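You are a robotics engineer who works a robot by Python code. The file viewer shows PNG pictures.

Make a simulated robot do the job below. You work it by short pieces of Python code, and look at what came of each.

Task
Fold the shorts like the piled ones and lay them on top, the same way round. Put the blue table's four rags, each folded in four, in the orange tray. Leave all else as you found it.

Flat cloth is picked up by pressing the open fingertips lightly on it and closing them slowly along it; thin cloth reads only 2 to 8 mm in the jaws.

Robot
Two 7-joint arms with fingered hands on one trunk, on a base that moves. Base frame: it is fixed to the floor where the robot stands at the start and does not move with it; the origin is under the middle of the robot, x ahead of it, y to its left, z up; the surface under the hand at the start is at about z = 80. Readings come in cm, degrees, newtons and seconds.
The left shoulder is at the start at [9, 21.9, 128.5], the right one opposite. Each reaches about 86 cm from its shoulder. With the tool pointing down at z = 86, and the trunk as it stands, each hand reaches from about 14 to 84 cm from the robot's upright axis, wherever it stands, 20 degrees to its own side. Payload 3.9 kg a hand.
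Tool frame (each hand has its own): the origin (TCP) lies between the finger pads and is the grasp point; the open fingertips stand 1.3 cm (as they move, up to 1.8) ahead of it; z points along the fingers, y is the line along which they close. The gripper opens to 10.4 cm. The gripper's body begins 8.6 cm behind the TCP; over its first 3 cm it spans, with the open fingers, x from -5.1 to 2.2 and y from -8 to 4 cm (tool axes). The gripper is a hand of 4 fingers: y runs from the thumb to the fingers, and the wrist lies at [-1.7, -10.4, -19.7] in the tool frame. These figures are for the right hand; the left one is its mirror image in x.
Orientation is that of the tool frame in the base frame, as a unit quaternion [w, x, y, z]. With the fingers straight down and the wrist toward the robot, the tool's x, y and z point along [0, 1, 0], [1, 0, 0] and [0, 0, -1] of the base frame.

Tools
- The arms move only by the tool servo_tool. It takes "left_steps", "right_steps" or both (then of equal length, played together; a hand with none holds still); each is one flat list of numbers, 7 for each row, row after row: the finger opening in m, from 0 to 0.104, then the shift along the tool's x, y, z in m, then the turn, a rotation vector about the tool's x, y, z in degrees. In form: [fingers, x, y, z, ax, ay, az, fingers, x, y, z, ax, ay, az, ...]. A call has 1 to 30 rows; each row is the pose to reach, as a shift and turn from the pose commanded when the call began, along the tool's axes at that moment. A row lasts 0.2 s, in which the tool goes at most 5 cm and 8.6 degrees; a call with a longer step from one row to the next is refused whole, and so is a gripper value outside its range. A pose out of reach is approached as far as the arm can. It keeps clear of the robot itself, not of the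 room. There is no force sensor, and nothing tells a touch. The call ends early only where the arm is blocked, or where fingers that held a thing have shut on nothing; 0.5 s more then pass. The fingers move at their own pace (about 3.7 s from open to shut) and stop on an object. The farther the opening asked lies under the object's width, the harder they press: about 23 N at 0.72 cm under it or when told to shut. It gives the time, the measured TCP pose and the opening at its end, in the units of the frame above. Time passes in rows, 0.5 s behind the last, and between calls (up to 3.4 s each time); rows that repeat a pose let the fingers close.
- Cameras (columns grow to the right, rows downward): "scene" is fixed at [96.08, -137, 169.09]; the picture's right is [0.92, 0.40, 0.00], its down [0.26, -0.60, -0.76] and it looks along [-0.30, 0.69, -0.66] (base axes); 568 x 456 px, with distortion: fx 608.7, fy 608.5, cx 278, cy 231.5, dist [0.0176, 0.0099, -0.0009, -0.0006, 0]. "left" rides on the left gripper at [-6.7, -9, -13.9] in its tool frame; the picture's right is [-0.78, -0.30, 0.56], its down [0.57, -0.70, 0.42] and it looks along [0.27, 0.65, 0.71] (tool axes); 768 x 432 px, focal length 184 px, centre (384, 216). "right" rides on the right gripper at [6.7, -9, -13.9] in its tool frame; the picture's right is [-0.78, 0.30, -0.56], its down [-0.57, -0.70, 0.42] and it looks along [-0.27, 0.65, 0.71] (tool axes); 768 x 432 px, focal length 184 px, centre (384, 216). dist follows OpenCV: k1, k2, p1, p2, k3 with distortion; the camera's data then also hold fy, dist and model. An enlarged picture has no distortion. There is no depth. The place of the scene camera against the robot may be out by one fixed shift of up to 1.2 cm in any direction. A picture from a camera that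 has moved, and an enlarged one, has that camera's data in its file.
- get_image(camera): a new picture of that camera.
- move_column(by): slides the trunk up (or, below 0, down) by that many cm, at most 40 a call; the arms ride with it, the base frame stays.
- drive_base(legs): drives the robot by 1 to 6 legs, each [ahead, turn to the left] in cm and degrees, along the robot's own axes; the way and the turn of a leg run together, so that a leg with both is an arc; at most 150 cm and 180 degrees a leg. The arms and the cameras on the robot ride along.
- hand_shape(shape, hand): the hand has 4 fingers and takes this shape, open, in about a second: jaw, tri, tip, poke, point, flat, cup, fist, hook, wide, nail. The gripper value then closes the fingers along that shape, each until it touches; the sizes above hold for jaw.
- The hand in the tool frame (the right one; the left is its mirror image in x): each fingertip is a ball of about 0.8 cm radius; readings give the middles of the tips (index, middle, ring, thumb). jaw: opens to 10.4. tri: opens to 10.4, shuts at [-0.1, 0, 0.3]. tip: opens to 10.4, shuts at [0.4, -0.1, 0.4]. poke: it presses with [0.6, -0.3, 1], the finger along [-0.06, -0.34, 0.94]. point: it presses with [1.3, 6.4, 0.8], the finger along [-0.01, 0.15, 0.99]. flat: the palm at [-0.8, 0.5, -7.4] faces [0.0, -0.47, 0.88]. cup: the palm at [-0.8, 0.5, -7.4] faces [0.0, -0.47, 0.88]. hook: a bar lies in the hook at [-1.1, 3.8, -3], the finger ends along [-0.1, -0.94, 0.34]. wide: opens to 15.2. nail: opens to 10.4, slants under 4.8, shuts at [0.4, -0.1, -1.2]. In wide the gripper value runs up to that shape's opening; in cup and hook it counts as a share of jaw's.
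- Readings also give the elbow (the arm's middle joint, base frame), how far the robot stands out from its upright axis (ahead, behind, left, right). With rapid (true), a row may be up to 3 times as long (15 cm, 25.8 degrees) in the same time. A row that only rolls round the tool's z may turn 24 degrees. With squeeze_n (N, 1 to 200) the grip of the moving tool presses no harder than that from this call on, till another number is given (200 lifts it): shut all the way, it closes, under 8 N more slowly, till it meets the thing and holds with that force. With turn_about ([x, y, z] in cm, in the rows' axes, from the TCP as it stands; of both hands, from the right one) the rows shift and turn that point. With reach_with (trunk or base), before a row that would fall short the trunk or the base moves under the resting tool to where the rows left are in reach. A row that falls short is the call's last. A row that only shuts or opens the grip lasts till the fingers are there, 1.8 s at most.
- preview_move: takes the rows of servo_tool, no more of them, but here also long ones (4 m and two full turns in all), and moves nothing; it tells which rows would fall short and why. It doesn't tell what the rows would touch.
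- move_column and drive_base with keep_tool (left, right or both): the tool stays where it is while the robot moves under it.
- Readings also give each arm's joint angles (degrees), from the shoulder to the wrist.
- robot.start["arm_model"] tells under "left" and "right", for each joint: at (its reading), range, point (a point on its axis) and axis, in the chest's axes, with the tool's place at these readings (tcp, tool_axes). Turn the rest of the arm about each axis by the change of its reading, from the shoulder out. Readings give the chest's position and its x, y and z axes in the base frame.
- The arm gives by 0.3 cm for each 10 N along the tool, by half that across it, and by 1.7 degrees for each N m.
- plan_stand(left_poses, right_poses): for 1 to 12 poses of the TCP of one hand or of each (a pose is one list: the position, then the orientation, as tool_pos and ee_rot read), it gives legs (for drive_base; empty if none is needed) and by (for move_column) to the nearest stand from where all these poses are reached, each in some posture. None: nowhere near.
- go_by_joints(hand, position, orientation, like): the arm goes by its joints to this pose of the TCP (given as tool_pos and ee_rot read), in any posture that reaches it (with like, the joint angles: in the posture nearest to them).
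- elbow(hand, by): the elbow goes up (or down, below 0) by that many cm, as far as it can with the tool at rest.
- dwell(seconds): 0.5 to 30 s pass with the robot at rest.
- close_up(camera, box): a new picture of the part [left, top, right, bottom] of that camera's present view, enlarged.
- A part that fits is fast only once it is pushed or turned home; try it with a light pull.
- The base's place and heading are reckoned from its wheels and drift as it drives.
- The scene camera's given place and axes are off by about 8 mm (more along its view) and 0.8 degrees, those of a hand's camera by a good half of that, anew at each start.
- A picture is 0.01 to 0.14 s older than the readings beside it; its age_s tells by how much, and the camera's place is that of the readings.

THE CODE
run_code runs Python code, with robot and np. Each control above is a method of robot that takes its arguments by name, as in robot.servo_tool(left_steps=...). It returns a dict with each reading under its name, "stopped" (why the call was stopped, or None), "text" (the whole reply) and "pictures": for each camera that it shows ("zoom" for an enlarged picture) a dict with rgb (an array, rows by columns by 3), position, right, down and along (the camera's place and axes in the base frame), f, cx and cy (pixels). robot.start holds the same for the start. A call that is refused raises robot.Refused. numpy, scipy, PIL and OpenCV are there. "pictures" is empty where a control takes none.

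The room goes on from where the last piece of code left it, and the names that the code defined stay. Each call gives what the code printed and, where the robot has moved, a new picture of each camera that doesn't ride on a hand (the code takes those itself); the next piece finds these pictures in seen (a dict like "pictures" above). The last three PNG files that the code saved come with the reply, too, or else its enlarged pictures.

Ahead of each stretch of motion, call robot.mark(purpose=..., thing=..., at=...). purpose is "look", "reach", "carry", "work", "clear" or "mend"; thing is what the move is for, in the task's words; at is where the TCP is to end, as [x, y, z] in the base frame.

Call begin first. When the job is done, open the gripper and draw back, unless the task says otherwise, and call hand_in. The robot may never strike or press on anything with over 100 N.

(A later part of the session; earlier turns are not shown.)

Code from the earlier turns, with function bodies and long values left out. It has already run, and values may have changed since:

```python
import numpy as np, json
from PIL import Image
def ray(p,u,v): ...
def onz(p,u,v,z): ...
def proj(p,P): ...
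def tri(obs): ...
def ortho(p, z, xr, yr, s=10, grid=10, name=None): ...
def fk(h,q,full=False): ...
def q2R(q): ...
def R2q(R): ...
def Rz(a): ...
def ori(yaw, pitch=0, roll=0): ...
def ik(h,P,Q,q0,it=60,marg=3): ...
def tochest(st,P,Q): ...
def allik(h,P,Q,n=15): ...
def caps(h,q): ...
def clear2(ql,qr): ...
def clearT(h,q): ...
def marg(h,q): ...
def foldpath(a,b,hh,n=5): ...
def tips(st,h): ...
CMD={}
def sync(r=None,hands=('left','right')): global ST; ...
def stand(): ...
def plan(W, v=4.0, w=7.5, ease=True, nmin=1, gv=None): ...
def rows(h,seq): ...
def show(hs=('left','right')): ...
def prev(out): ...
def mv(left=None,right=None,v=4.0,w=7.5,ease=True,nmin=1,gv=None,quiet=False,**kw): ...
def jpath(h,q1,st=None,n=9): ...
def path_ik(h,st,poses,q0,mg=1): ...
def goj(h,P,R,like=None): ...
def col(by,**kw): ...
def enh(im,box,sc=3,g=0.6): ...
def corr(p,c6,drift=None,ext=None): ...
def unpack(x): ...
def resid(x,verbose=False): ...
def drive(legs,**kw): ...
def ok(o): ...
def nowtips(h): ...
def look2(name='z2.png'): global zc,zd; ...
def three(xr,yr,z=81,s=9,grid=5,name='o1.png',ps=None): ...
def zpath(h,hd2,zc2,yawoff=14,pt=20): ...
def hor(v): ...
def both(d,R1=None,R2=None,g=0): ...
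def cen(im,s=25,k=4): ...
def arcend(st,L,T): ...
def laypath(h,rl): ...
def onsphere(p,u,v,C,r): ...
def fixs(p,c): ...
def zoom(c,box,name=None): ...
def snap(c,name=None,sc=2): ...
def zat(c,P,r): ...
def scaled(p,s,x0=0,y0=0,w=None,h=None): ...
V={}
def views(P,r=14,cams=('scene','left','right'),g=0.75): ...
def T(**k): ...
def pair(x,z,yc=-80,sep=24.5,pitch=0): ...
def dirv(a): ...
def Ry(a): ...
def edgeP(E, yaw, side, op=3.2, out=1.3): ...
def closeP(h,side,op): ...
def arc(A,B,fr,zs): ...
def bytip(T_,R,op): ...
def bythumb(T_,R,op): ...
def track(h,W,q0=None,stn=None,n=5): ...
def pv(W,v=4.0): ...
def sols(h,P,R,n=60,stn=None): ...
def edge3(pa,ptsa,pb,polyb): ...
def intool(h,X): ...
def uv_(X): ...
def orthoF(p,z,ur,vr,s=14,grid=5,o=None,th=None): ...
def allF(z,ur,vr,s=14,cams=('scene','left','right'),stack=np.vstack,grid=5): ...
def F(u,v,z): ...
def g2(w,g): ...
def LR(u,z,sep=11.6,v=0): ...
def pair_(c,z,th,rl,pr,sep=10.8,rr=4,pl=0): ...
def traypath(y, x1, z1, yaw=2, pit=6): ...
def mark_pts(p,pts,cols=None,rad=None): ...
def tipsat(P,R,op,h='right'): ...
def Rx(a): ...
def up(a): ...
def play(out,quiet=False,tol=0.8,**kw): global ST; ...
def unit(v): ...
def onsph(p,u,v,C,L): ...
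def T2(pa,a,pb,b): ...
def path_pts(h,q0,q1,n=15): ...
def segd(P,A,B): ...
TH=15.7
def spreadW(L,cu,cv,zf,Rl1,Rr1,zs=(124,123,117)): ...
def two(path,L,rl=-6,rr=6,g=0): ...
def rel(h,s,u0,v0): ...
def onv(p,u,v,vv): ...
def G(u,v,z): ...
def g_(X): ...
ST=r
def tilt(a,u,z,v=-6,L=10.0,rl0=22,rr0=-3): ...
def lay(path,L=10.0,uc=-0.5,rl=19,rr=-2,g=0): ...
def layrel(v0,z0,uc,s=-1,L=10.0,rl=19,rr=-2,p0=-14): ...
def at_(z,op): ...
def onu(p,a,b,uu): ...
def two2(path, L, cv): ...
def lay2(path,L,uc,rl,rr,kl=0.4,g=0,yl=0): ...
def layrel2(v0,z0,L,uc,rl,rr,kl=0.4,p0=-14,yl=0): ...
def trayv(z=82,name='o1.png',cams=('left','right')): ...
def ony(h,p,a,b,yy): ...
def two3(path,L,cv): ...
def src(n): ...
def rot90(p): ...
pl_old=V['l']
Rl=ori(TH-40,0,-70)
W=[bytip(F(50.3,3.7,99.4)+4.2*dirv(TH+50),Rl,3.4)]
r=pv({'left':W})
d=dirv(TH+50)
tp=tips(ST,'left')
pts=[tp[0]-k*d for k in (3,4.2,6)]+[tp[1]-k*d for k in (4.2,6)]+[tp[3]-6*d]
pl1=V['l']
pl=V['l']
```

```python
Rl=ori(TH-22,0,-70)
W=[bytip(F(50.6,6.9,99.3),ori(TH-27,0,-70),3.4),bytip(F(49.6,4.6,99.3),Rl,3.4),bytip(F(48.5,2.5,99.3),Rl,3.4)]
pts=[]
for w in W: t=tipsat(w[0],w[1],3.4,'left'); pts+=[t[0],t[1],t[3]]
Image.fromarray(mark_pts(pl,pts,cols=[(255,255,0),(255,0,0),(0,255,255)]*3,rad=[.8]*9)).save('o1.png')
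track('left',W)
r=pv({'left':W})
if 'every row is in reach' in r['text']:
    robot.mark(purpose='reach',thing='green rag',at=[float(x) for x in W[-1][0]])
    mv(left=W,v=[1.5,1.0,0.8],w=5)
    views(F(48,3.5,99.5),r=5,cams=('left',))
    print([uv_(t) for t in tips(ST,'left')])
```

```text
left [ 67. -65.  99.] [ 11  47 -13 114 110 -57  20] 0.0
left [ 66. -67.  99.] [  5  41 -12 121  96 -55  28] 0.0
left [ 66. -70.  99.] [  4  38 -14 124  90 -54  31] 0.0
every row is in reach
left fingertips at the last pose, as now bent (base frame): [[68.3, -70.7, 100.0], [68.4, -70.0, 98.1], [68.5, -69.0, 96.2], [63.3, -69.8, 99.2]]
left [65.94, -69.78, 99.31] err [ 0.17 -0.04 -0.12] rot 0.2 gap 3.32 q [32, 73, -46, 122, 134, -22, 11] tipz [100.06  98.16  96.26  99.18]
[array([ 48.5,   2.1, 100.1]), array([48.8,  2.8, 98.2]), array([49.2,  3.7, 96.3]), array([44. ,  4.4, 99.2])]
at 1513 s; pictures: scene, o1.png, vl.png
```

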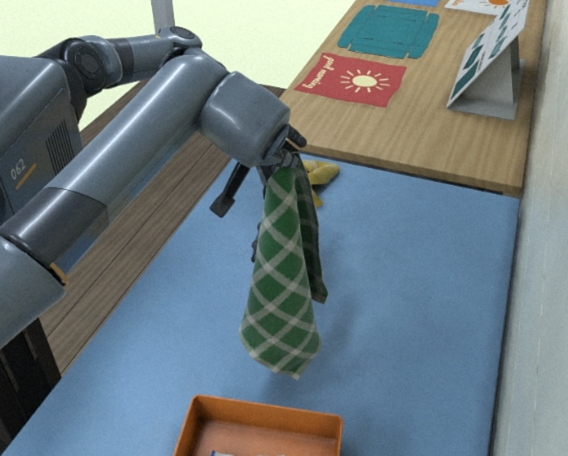

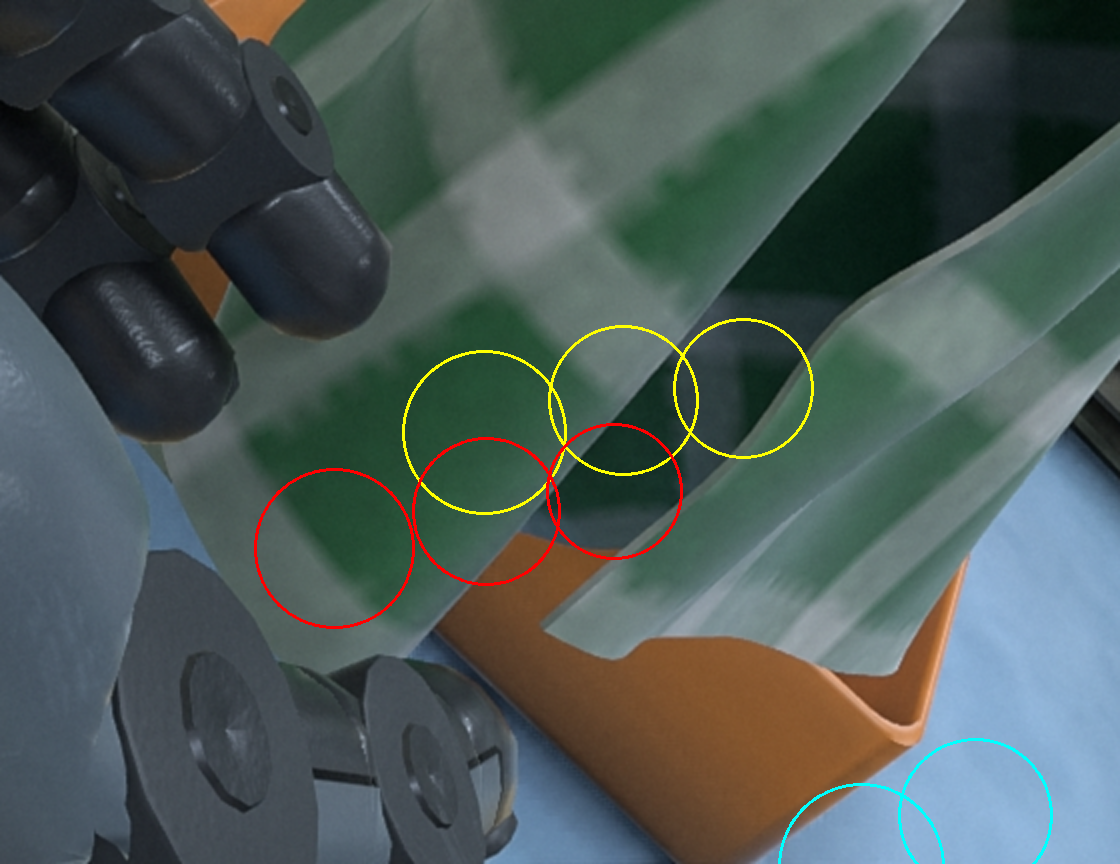

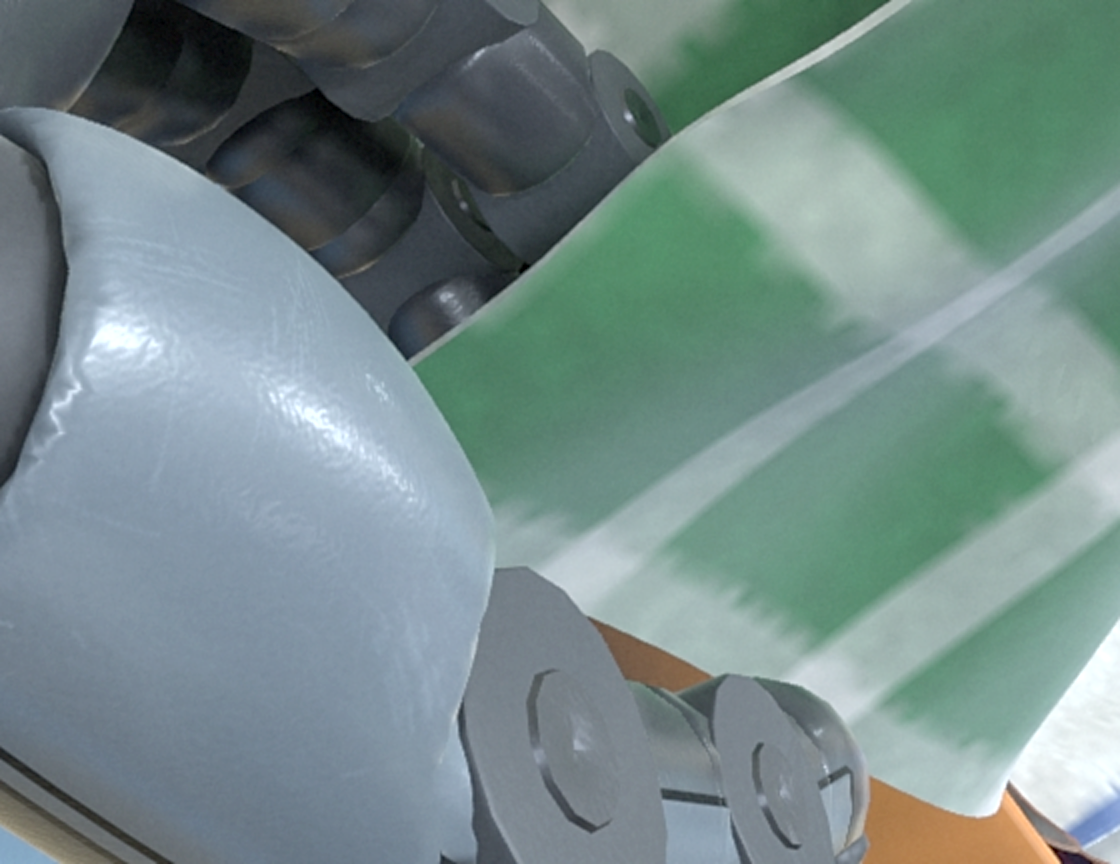

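```python
Tt=F(48.4,2.5,99.3)
W=[bytip(Tt,Rl,2.2),bytip(Tt,Rl,1.1),bytip(Tt,Rl,0.0)]
r=pv({'left':W})
if 'every row is in reach' in r['text']:
    robot.mark(purpose='reach',thing='green rag',at=[float(x) for x in W[-1][0]])
    mv(left=W,v=1.0,gv=0.5)
    views(F(48,3.5,99.5),r=6,cams=('left',))
    print(np.linalg.norm(CMD['left'][0]-CMD['right'][0]))
```

```text
every row is in reach
left fingertips at the last pose, as now bent (base frame): [[69.9, -70.9, 100.0], [70.0, -70.2, 98.1], [70.1, -69.2, 96.2], [64.9, -70.0, 99.2]]
left [67.51, -69.99, 99.29] err [ 0.15 -0.04 -0.14] rot 0.4 gap 0.0 q [35, 71, -48, 120, 132, -23, 13] tipz [99.73 98.06 96.64 99.22]
25.196953023587668
at 1517 s; pictures: scene, vl.png
```

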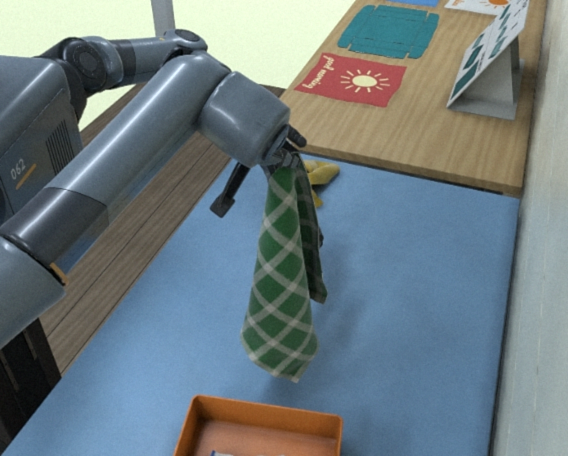

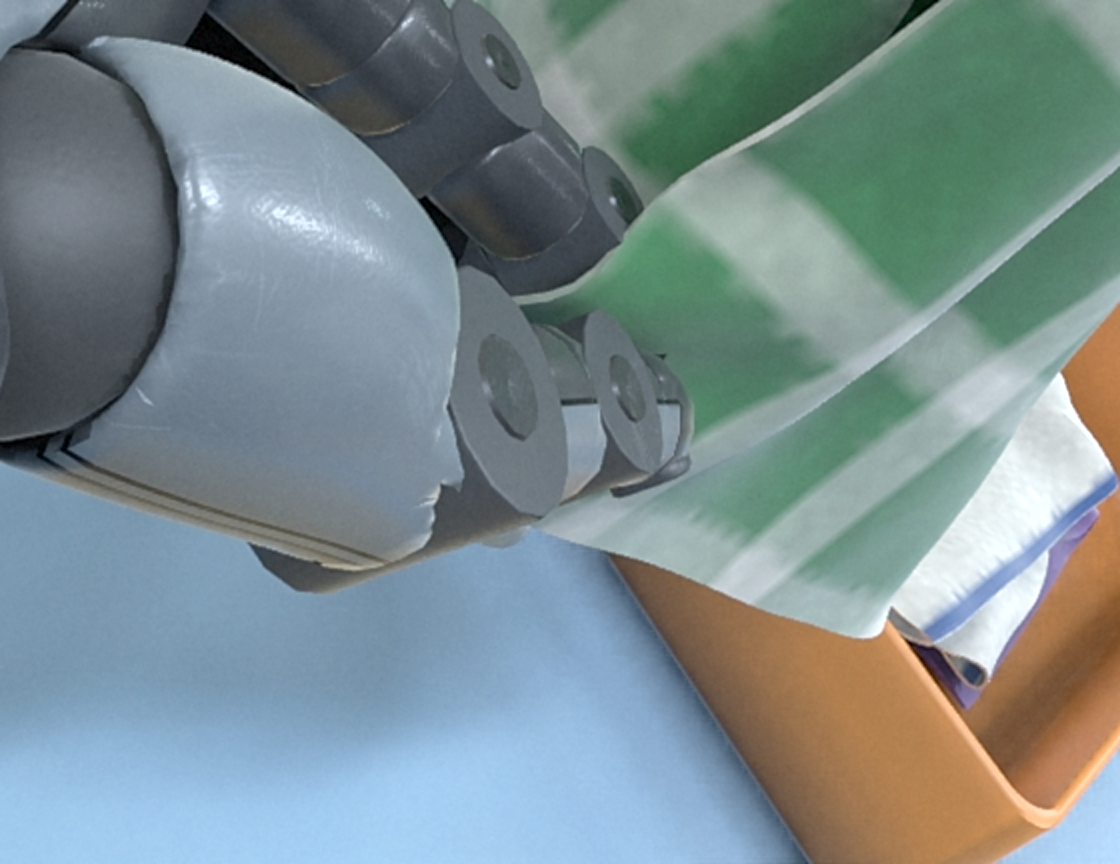

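```python
L=25.5; cv=9
def sp(ur,vr,zr,th,ul,d=25.2):
    s=np.sin(np.radians(th))*d; dv=np.sqrt(max(s*s-(ul-ur)**2,0)); return F(ur,vr,zr),F(ul,vr+dv,zr-np.cos(np.radians(th))*d)
K=[(sp(51,-3,124,35,49.5),ori(TH+95,0,-40),ori(TH-15,0,-55)),
   (sp(55,-3.5,123,60,54),ori(TH+48,0,-25),ori(TH-8,0,-33)),
   (sp(60,-3.7,118,78,59.5,25.3),ori(TH+18,4,-8),ori(TH-3,4,-16)),
   ((F(65,cv-L/2,113.5),F(65,cv+L/2,113.5)),ori(TH,10,6),ori(TH,10,-6))]
WR=[(k[0][0],k[1],0) for k in K]; WL=[(k[0][1],k[2],0) for k in K]
track('right',WR); track('left',WL)
o=plan({'left':WL,'right':WR},v=3,w=6.5); print(np.round([np.linalg.norm(a[0]-b[0]) for a,b in zip(o['left'],o['right'])],1))
r=pv({'left':WL,'right':WR})
```

```text
right [ 72. -75. 124.] [ 85  78 -51 132  95 -52 -26] 0.0
right [ 76. -74. 123.] [ 98  64 -65 121  76 -76  28] 0.0
right [ 81. -73. 118.] [ 98  60 -75 113  70 -74  60] 0.0
right [ 86. -72. 114.] [ 89  58 -77 110  55 -68  83] 0.0
left [ 67. -62. 103.] [ 19  81 -26 129 106 -30  37] 0.0
left [ 69. -54. 110.] [ 29  86 -19 127  91 -49  51] 0.0
left [ 74. -50. 113.] [ 46  80 -31 121  73 -64  55] 0.0
left [ 79. -47. 114.] [ 58  74 -44 114  58 -67  58] 0.0
[25.1 25.  25.  25.  25.1 25.1 25.2 25.2 25.1 25.  24.9 24.9 24.9 25.1
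 25.3 25.4 25.3 25.3 25.3 25.3 25.4 25.4 25.5 25.5]
every row is in reach
left fingertips at the last pose, as now bent (base frame): [[79.8, -48.0, 113.1], [79.4, -46.3, 112.9], [78.4, -44.6, 113.1], [78.5, -47.7, 112.9]]
right fingertips at the last pose, as now bent (base frame): [[85.7, -71.2, 113.1], [86.3, -72.9, 113.0], [86.5, -74.8, 113.1], [85.2, -72.3, 113.0]]
at 1519 s; pictures: scene
```

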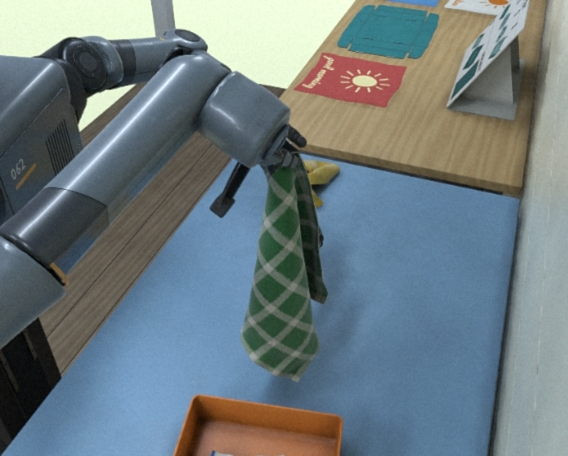

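```python
robot.mark(purpose='work',thing='green rag',at=[float(x) for x in WR[-1][0]])
mv(left=WL,right=WR,v=3,w=6.5)
```

```text
left [79.07, -47.44, 113.4] err [ 0.18 -0.07 -0.1 ] rot 0.5 gap 0.0 q [70, 80, -60, 115, 62, -60, 62] tipz [113.01 112.89 113.13 112.99]
right [85.68, -72.05, 113.33] err [-0.11 -0.13 -0.17] rot 0.5 gap 0.0 q [96, 60, -85, 111, 57, -63, 85] tipz [112.96 112.81 112.97 112.9 ]
at 1524 s; pictures: scene
```

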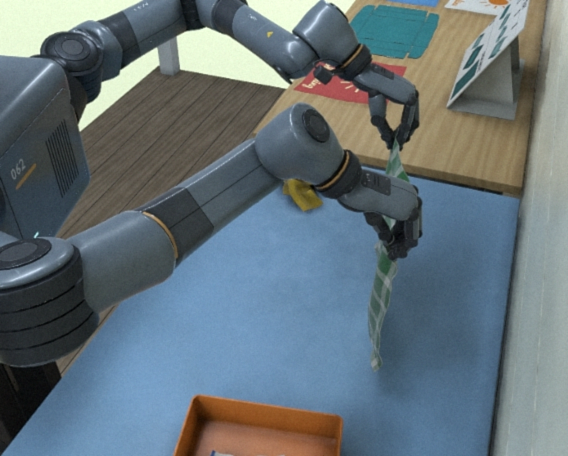

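```python
views(F(65,9,99),r=22)
```

```text
at 1527 s; pictures: vs.png, vl.png, vr.png
```

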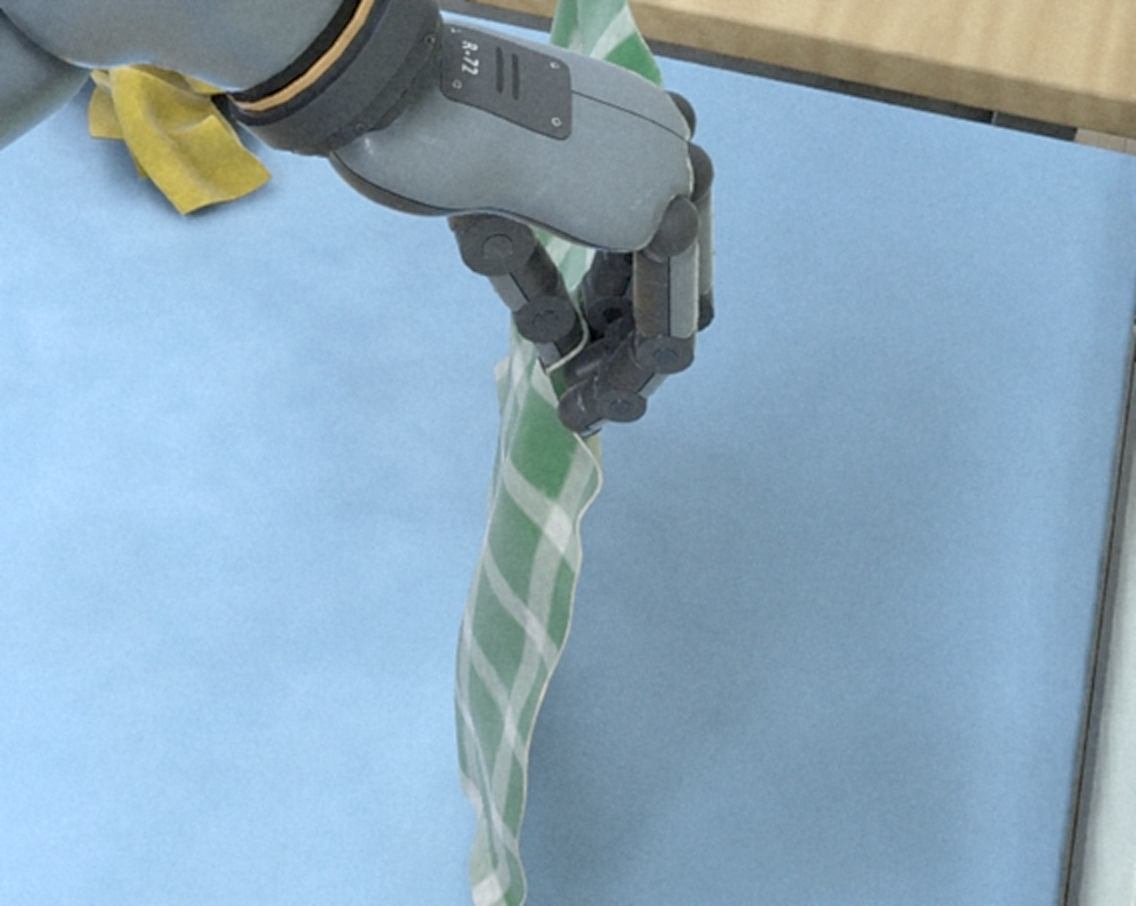

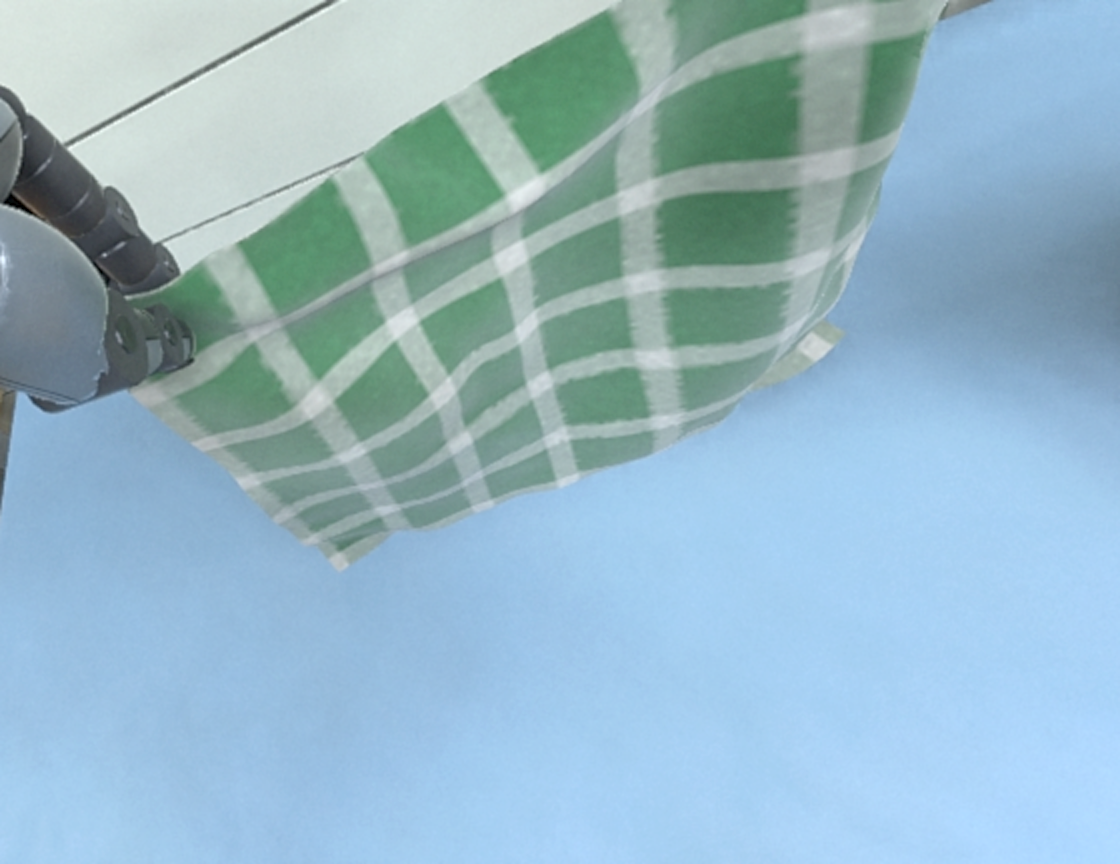

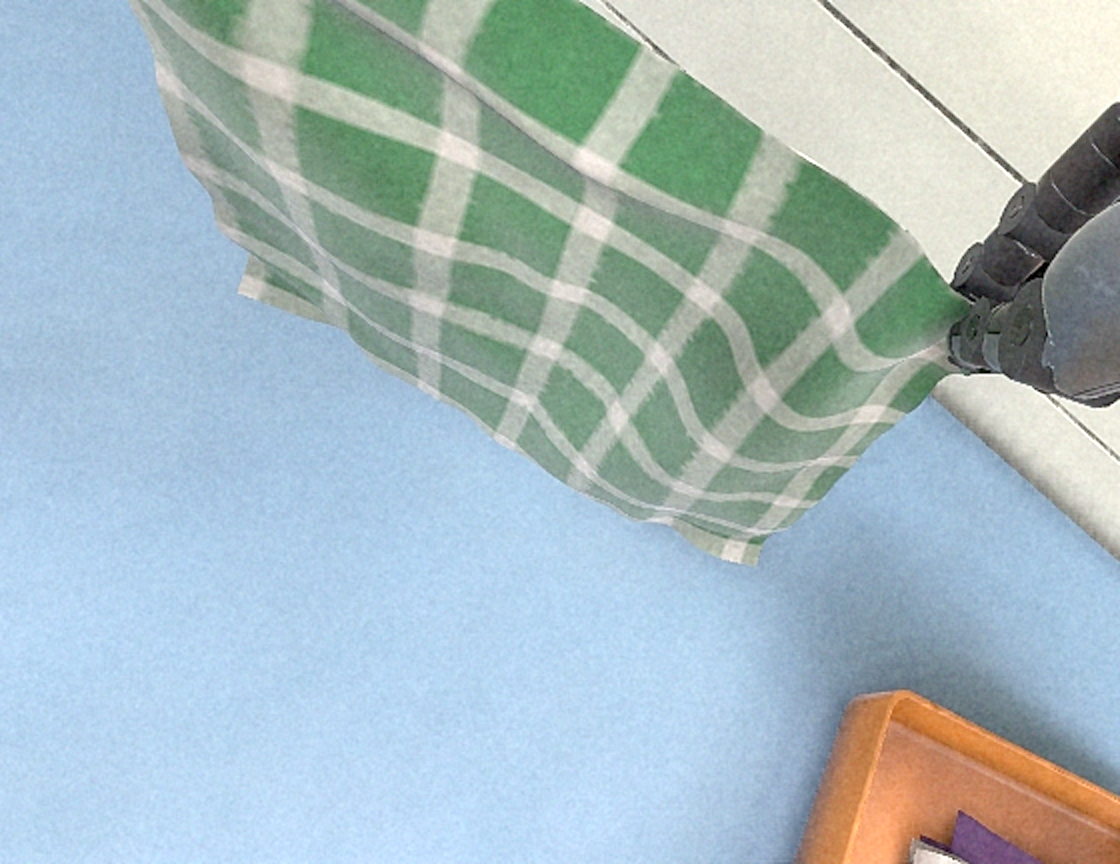

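```python
A=T(l=(338,571),r=(237,291)); B=T(l=(845,335),r=(757,566)); print(uv_(A),uv_(B),np.linalg.norm(A-B))
M=T(l=(567,481),r=(505,441)); print(uv_(M))
print(uv_(T(l=(525,193),r=(595,165))), uv_(T(l=(462,92),r=(660,52))))
zl=zat('left',CMD['right'][0],6); zr=zat('right',CMD['left'][0],6); V['l2']=zl; V['r2']=zr
Image.fromarray(np.vstack([zl['rgb'],zr['rgb']])).save('o1.png')
look2()
```

```text
[ 77.1 -44.8  88.1] [0.42 0.42]
[ 85.4 -73.6  85.2] [0.13 0.13]
[64.  24.7 88.1] [64.2 -5.3 85.2] 30.164563826330156
[ 80.6 -58.2  86. ] [0.34 0.34]
[63.7 10.8 86. ]
[ 83.  -59.3 109.3] [0.25 0.25]
[ 85.2 -58.6 112.8] [0.38 0.38]
[ 65.7   9.2 109.3] [ 68.    9.2 112.8]
at 1531 s; pictures: o1.png, z2.png
```

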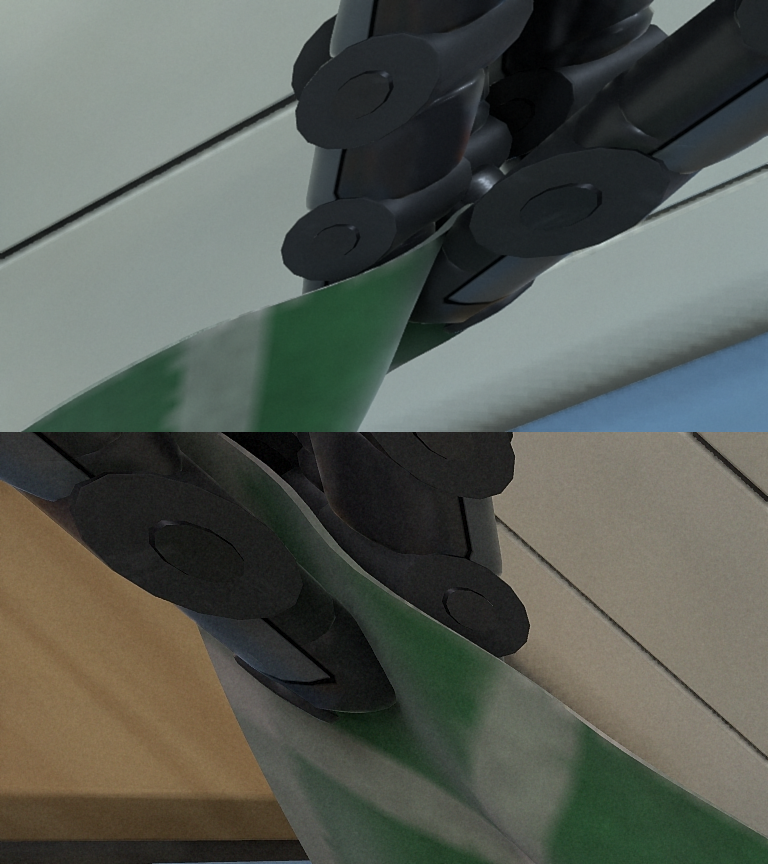

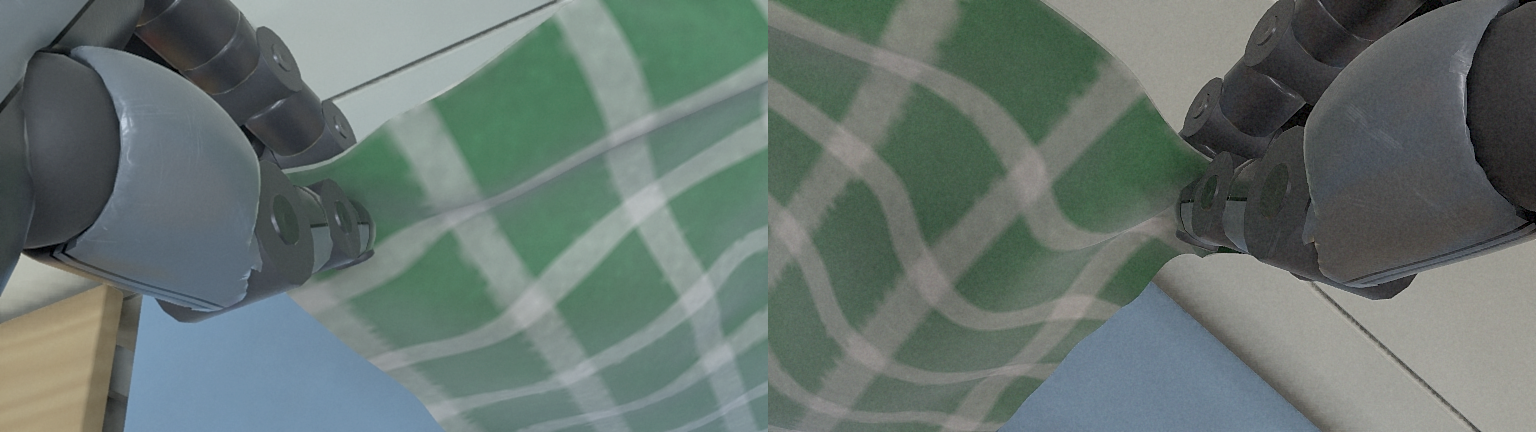

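```python
views(F(65,9,101),r=24,cams=('left','right'))
```

```text
at 1535 s; pictures: vl.png, vr.png
```

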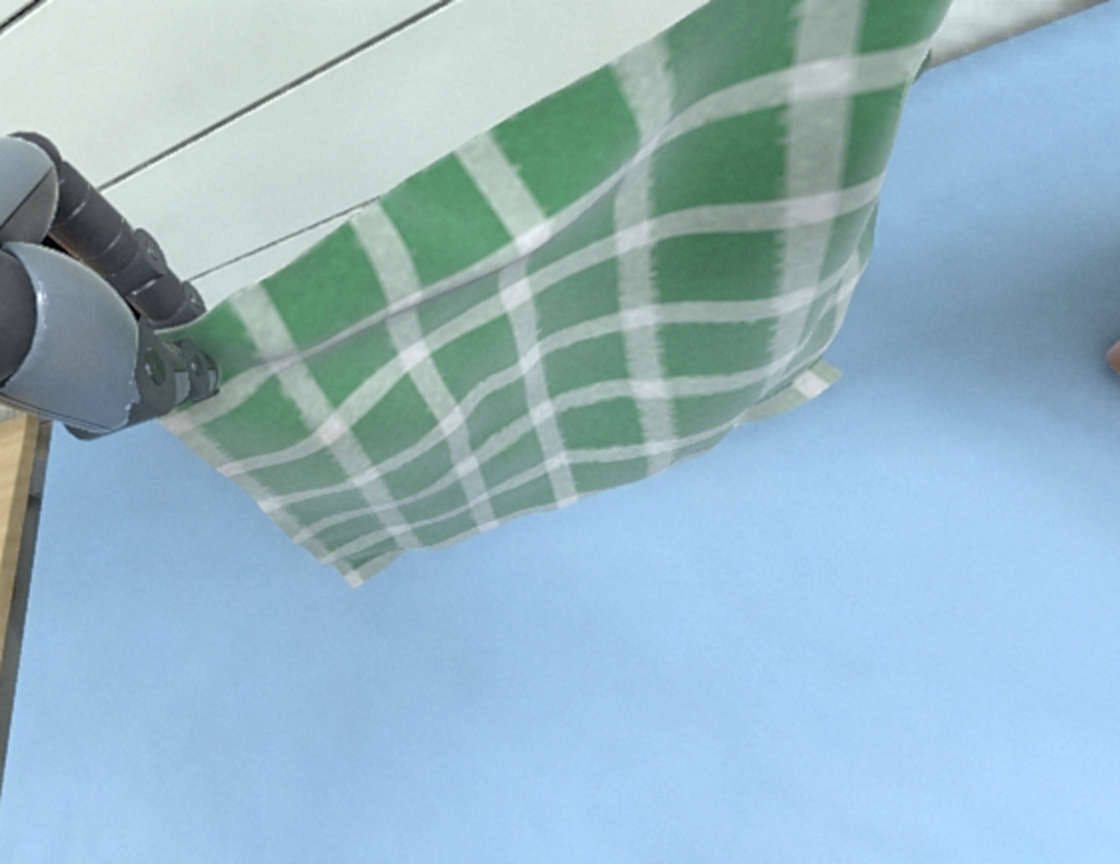

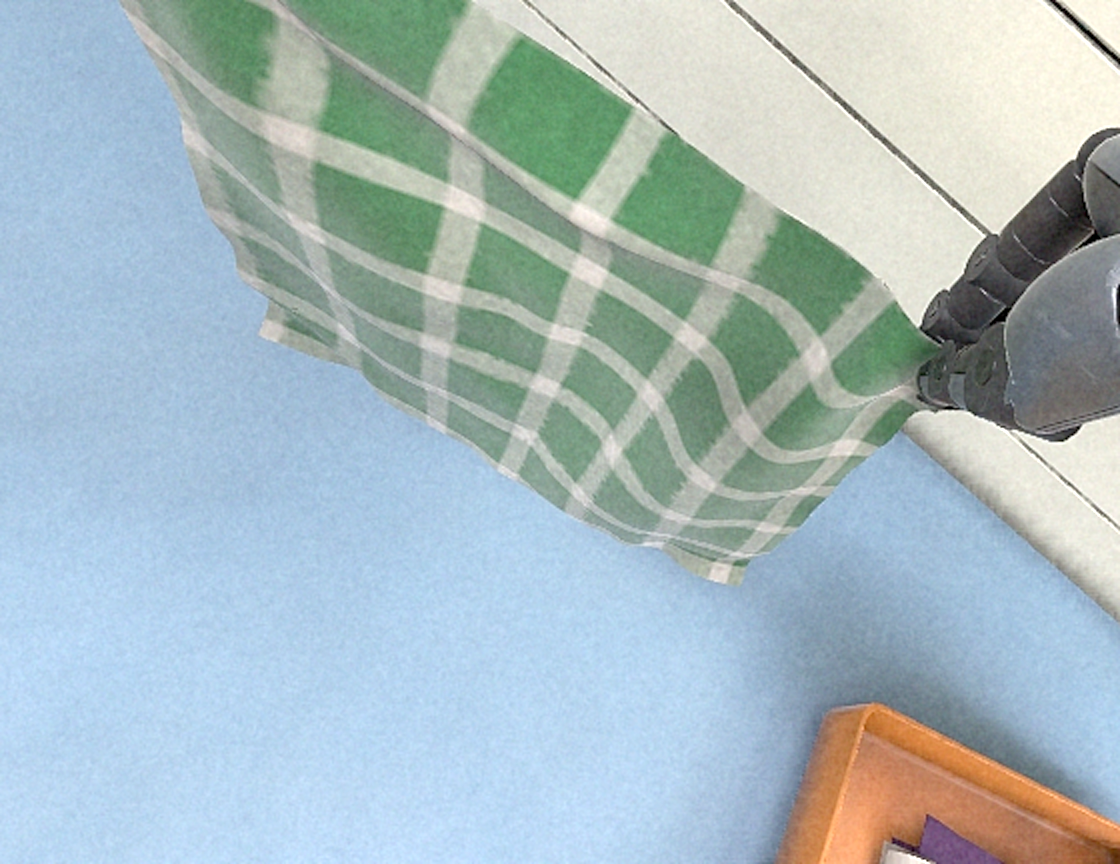

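```python
import io,contextlib
def Tq(**k):
    X,e=tri([(V[c],u,v) for c,(u,v) in k.items()]); return X,float(np.max(e))
P={'BL':((355,587),(258,335)),'BR':((843,374),(740,585)),'BM':((567,501),(508,470)),
 'c21':((330,432),(287,138)),'c22':((412,357),(465,203)),'c23':((515,293),(587,272)),'c24':((635,235),(690,340)),'c25':((812,210),(745,432)),
 'c13':((532,238),(590,218)),'c14':((650,140),(715,280)),'c15':((825,75),(817,355)),'t3':((473,143),(653,118)),'t4':((638,52),(763,197)),'t2':((367,212),(492,18))}
Q={}
for k,(a,b) in P.items():
    X,e=Tq(l=a,r=b); Q[k]=X; print(k,uv_(X),round(e,2))
print([round(np.linalg.norm(Q[f'c2{i}']-Q[f'c2{i+1}']),2) for i in range(1,5)], np.linalg.norm(Q['BL']-Q['BR']))
print(np.linalg.norm(Q['c15']-CMD['right'][0]),np.linalg.norm(Q['c13']-CMD['right'][0]),np.linalg.norm(Q['c13']-CMD['left'][0]))
```

```text
BL [63.9 24.6 88.3] 0.33
BR [63.8 -5.  86.1] 0.2
BM [63.8 10.9 86.4] 0.3
c21 [ 64.6  19.2 105.8] 0.34
c22 [ 66.3  14.6 105. ] 0.37
c23 [ 66.6   9.6 104.8] 0.24
c24 [ 66.4   4.6 104.6] 0.19
c25 [ 63.9   0.5 104.7] 0.16
c13 [ 65.6   9.2 109.3] 0.31
c14 [ 66.    4.5 109.9] 0.04
c15 [ 6.520e+01 -1.000e-01  1.098e+02] 0.27
t3 [ 68.1   9.1 112.6] 0.4
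t4 [ 66.8   4.4 113.4] 0.36
t2 [ 66.8  13.7 113.6] 0.36
[np.float64(4.92), np.float64(5.02), np.float64(5.01), np.float64(4.83)] 29.689046911162333
5.190855018606302 13.599527855074358 13.27518525357947
at 1535 s; pictures: none, as the robot has not moved
```

```python
def two4(path,L,cv,dl):
    # both front grips. rows u,z,pitch,yaw(outward),ang (direction of cloth from pinch, deg from straight down, + = toward far); dl = left pinch deeper by dl
    WL=[];WR=[]
    for u,z,p,y,a in path:
        du,dz=np.sin(np.radians(a))*dl/2,-np.cos(np.radians(a))*dl/2
        WL.append((F(u+du,cv+L/2,z+dz),ori(TH+y,p,-6),0)); WR.append((F(u-du,cv-L/2,z-dz),ori(TH-y,p,6),0))
    return WL,WR
path=[(64.5,108,10,0,0),(58,103.5,8,0,12),(51,97.5,2,3,20),(44.5,91.3,-6,6,22)]
WL,WR=two4(path,26.1,9,1.9)
track('left',WL); track('right',WR)
r=pv({'left':WL,'right':WR})
```

```text
left [ 78. -47. 107.] [ 62  80 -61 117  52 -54  67] 0.0
left [ 72. -49. 103.] [ 50  87 -58 129  45 -53  74] 0.0
left [ 66. -51.  97.] [ 37  89 -55 137  38 -56  81] 0.0
left [ 59. -53.  90.] [ 17  85 -45 141  34 -62  82] 0.0
right [ 85. -72. 109.] [ 85  58 -80 112  48 -66  86] 0.0
right [ 79. -74. 104.] [ 76  61 -77 125  41 -72  92] 0.0
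right [ 72. -76.  98.] [ 66  60 -77 133  36 -80  99] 0.0
right [ 66. -78.  92.] [ 55  57 -78 137  32 -85 104] 0.0
every row is in reach
left fingertips at the last pose, as now bent (base frame): [[60.4, -53.0, 89.8], [59.5, -51.4, 89.7], [58.6, -49.8, 90.0], [59.0, -52.8, 90.1]]
right fingertips at the last pose, as now bent (base frame): [[65.9, -77.3, 91.6], [66.0, -79.1, 91.6], [66.2, -80.9, 91.8], [65.2, -78.3, 91.8]]
at 1538 s; pictures: scene
```

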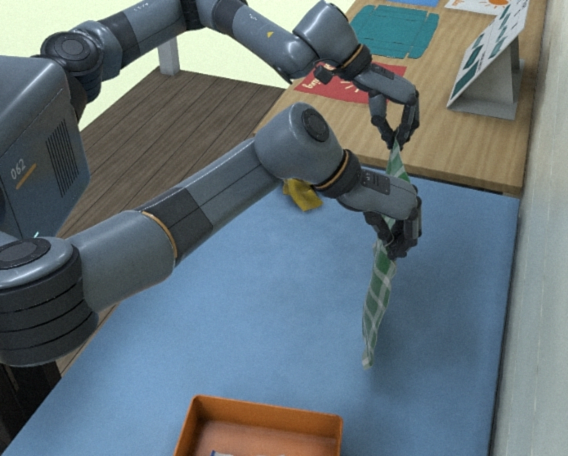

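```python
path=[(64.8,108.2,10,0,0),(58,103.6,6,1,12),(51,97.6,-2,4,20),(44.3,91.3,-10,8,22)]
WL,WR=two4(path,26.1,9,1.9)
r=pv({'left':WL,'right':WR})
if 'every row is in reach' in r['text']:
    robot.mark(purpose='work',thing='green rag',at=[float(x) for x in WR[-1][0]])
    mv(left=WL,right=WR,v=[3,3,2.6,2.2])
    allF(80.4,(40,70),(-12,30),s=16)
```

```text
every row is in reach
left fingertips at the last pose, as now bent (base frame): [[60.2, -53.1, 89.8], [59.2, -51.5, 89.7], [58.3, -49.9, 90.0], [58.8, -52.9, 90.1]]
right fingertips at the last pose, as now bent (base frame): [[65.7, -77.4, 91.6], [65.8, -79.2, 91.6], [65.9, -81.0, 91.8], [65.0, -78.3, 91.9]]
left [59.36, -52.6, 90.27] err [ 0.14 -0.01 -0.15] rot 0.2 gap 0.0 q [43, 91, -71, 141, 40, -57, 89] tipz [89.75 89.59 89.94 90.05]
right [65.41, -78.18, 92.09] err [-0.19 -0.27 -0.09] rot 0.7 gap 0.0 q [78, 61, -97, 138, 43, -73, 115] tipz [91.55 91.46 91.68 91.81]
at 1546 s; pictures: scene, o1.png
```

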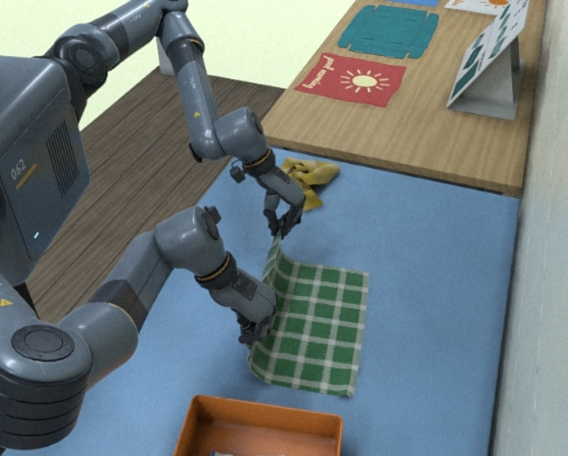

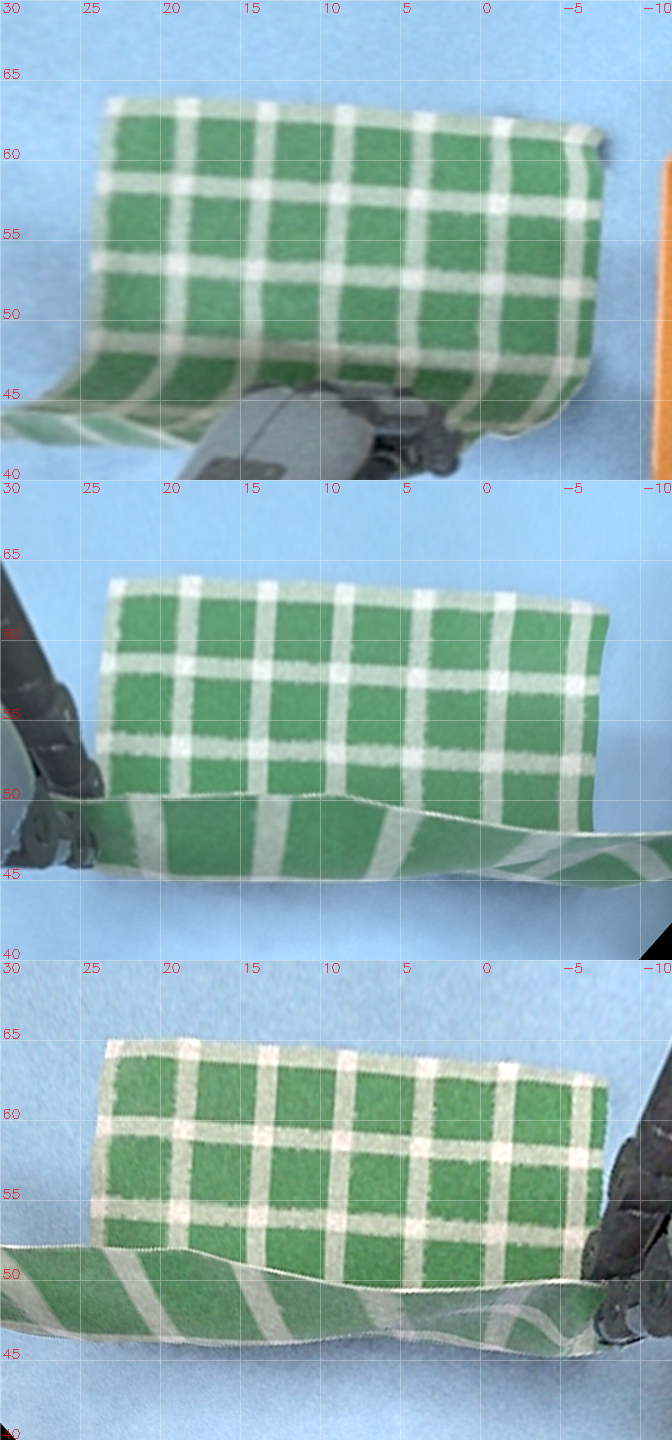

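```python
WL=[(F(u,v,z),ori(TH+y,p,-6),0) for u,v,z,p,y in [(48.8,21.9,91.2,-12,5),(53.3,21.7,90.4,-16,2),(57.5,21.6,87.2,-20,-1),(59.4,21.5,84.3,-22,-3),(59.8,21.5,82.8,-22,-3)]]
WR=[(F(u,v,z),ori(TH+y,p,6),0) for u,v,z,p,y in [(47.7,-4.5,92.9,-12,-7),(52.9,-4.9,92,-16,-5),(57.6,-5.1,88.3,-20,-4),(59.9,-5.3,84.8,-22,-3),(60.4,-5.3,82.8,-22,-3)]]
track('left',WL); track('right',WR)
r=pv({'left':WL,'right':WR})
if 'every row is in reach' in r['text']:
    robot.mark(purpose='work',thing='green rag',at=[float(x) for x in WR[-1][0]])
    mv(left=WL,right=WR,v=[2.2,2.2,2,1.5,1.0])
    allF(80.6,(42,70),(-12,30),s=16); look2()
```

```text
left [ 63. -52.  91.] [ 42  85 -62 133  51 -60  77] 0.0
left [ 68. -51.  90.] [ 46  76 -61 120  60 -63  65] 0.0
left [ 72. -50.  87.] [ 51  66 -65 105  65 -63  55] 0.0
left [ 74. -49.  84.] [ 53  60 -67  95  67 -62  48] 0.0
left [ 74. -49.  83.] [ 52  58 -67  92  67 -61  48] 0.0
right [ 69. -77.  93.] [ 68  59 -82 131  48 -76 102] 0.0
right [ 74. -76.  92.] [ 68  55 -79 118  56 -72  90] 0.0
right [ 79. -75.  88.] [ 67  48 -78 102  61 -68  80] 0.0
right [ 81. -75.  85.] [ 65  42 -78  91  63 -66  73] 0.0
right [ 82. -75.  83.] [ 62  39 -77  87  60 -65  71] 0.0
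every row is in reach
left fingertips at the last pose, as now bent (base frame): [[74.7, -49.6, 82.1], [74.1, -47.9, 82.0], [73.4, -46.2, 82.4], [73.5, -49.1, 82.6]]
right fingertips at the last pose, as now bent (base frame): [[81.7, -74.0, 82.1], [81.9, -75.8, 82.1], [82.2, -77.6, 82.4], [81.2, -75.0, 82.5]]
left [74.17, -49.0, 82.63] err [ 0.22  0.02 -0.17] rot 0.3 gap 0.0 q [57, 59, -74, 92, 69, -57, 49] tipz [82.01 81.89 82.29 82.54]
right [81.58, -74.84, 82.68] err [-0.2  -0.18 -0.12] rot 0.3 gap 0.0 q [75, 42, -95, 89, 70, -54, 77] tipz [82.06 82.02 82.27 82.48]
at 1549 s; pictures: scene, o1.png, z2.png
```

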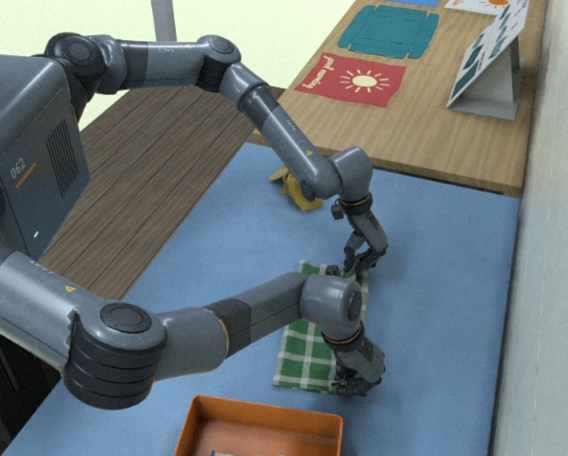

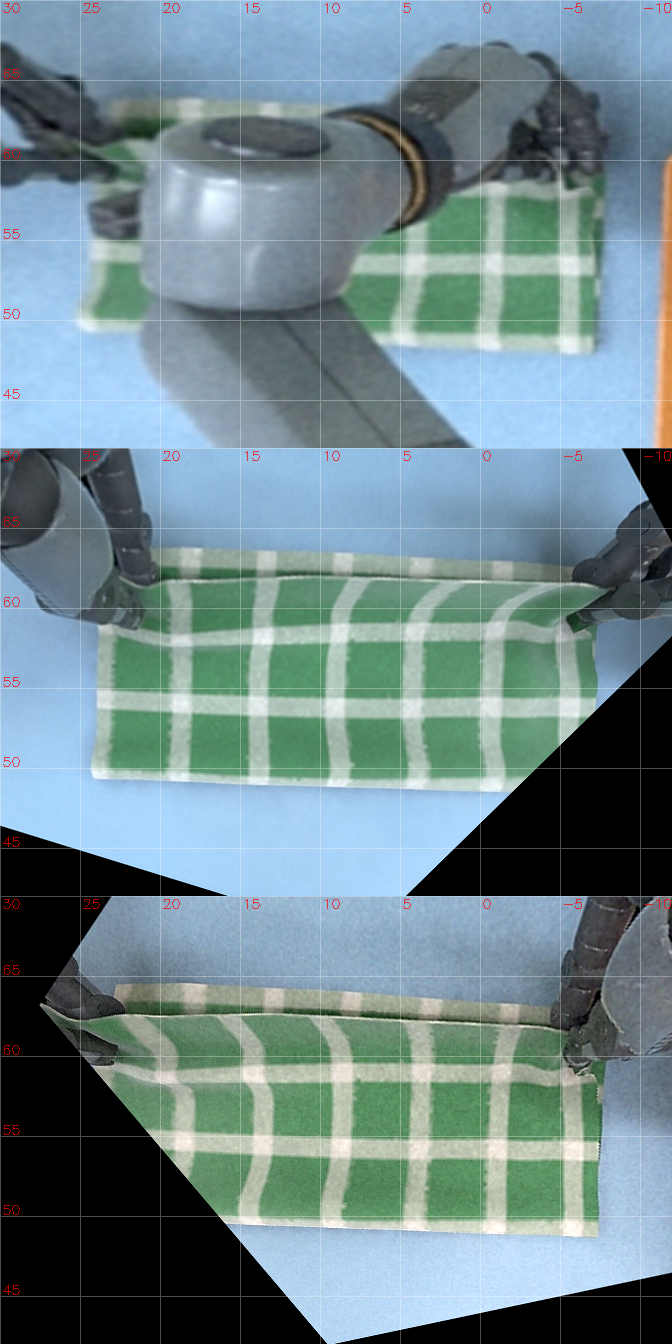

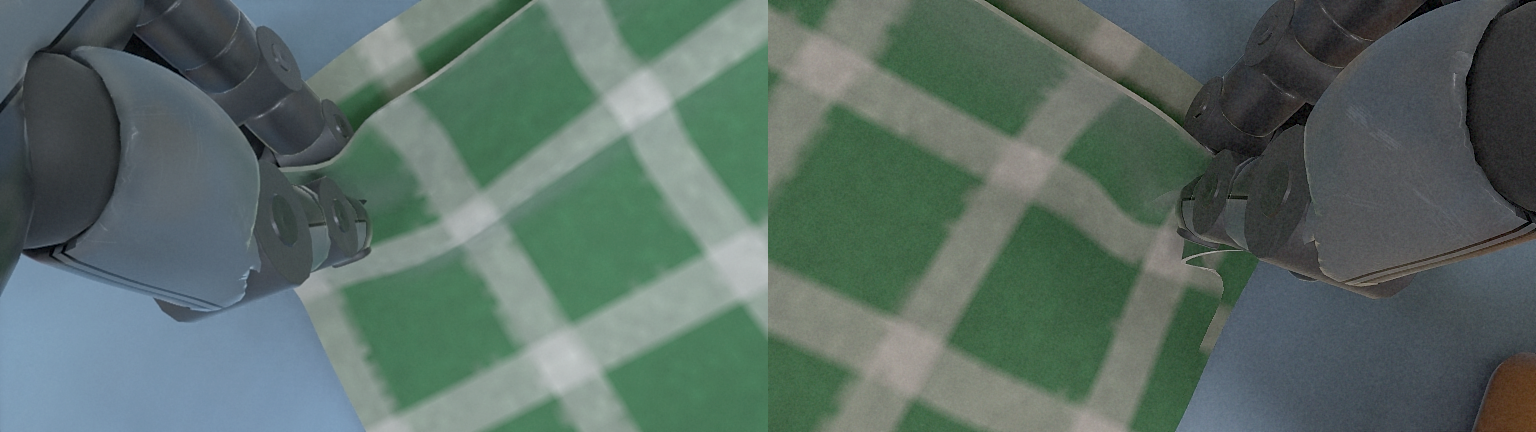

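```python
def rel(h,steps,roll):
    p0=uv_(CMD[h][0]); return [(F(p0[0]+du,p0[1]+dv,z),ori(TH-3,p,roll),g) for du,dv,z,p,g in steps]
WL=rel('left',[(0.4,0,82.7,-22,1.8),(3.0,-0.15,82.4,-16,2.4),(5.4,-0.3,82.6,-10,2.4),(7,-0.3,86,-6,3.0)],-6)
WR=rel('right',[(0.1,0,82.7,-22,1.8),(2.2,-0.1,82.4,-16,2.4),(4.2,-0.2,82.6,-10,2.4),(5.8,-0.3,86,-6,3.0)],6)
# go on to the poses above the strip's middle for the second fold
WL+=[(F(66,16,93),ori(TH-40,0,-3),5.0),(F(54,9,93),ori(TH-93,3,1),6.4)]
WR+=[(F(66,-3,93),ori(TH+40,0,3),5.0),(F(65,4,93),ori(TH+87,3,1),6.4)]
track('left',WL); track('right',WR)
for w in WL[:3]: print(tipsat(w[0],w[1],w[2],'left')[:,2].round(1))
```

```text
left [ 74. -49.  83.] [ 54  58 -71  91  68 -59  48] 0.0
left [ 77. -48.  82.] [ 52  56 -68  89  61 -55  48] 0.0
left [ 79. -48.  83.] [ 50  54 -66  87  55 -51  50] 0.0
left [ 81. -47.  86.] [ 50  55 -62  89  52 -52  50] 0.0
left [ 81. -53.  93.] [ 56  58 -58  93  77 -49   5] 0.0
left [ 72. -63.  93.] [ 50  56 -50 103 101 -64 -47] 0.0
right [ 82. -75.  83.] [ 67  40 -82  87  64 -61  73] 0.0
right [ 84. -74.  82.] [ 62  39 -78  85  53 -61  73] 0.0
right [ 86. -74.  83.] [ 58  37 -74  84  44 -60  74] 0.0
right [ 87. -73.  86.] [ 58  38 -70  86  41 -62  73] 0.0
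right [ 87. -71.  93.] [ 64  44 -67  90  66 -49  22] 0.0
right [ 84. -64.  93.] [ 68  25 -55  63  97 -65 -47] 0.0
[81.8 81.6 81.8 83.1]
[81.6 81.4 81.5 82.7]
[82.  81.7 81.9 82.7]
at 1549 s; pictures: none, as the robot has not moved
```

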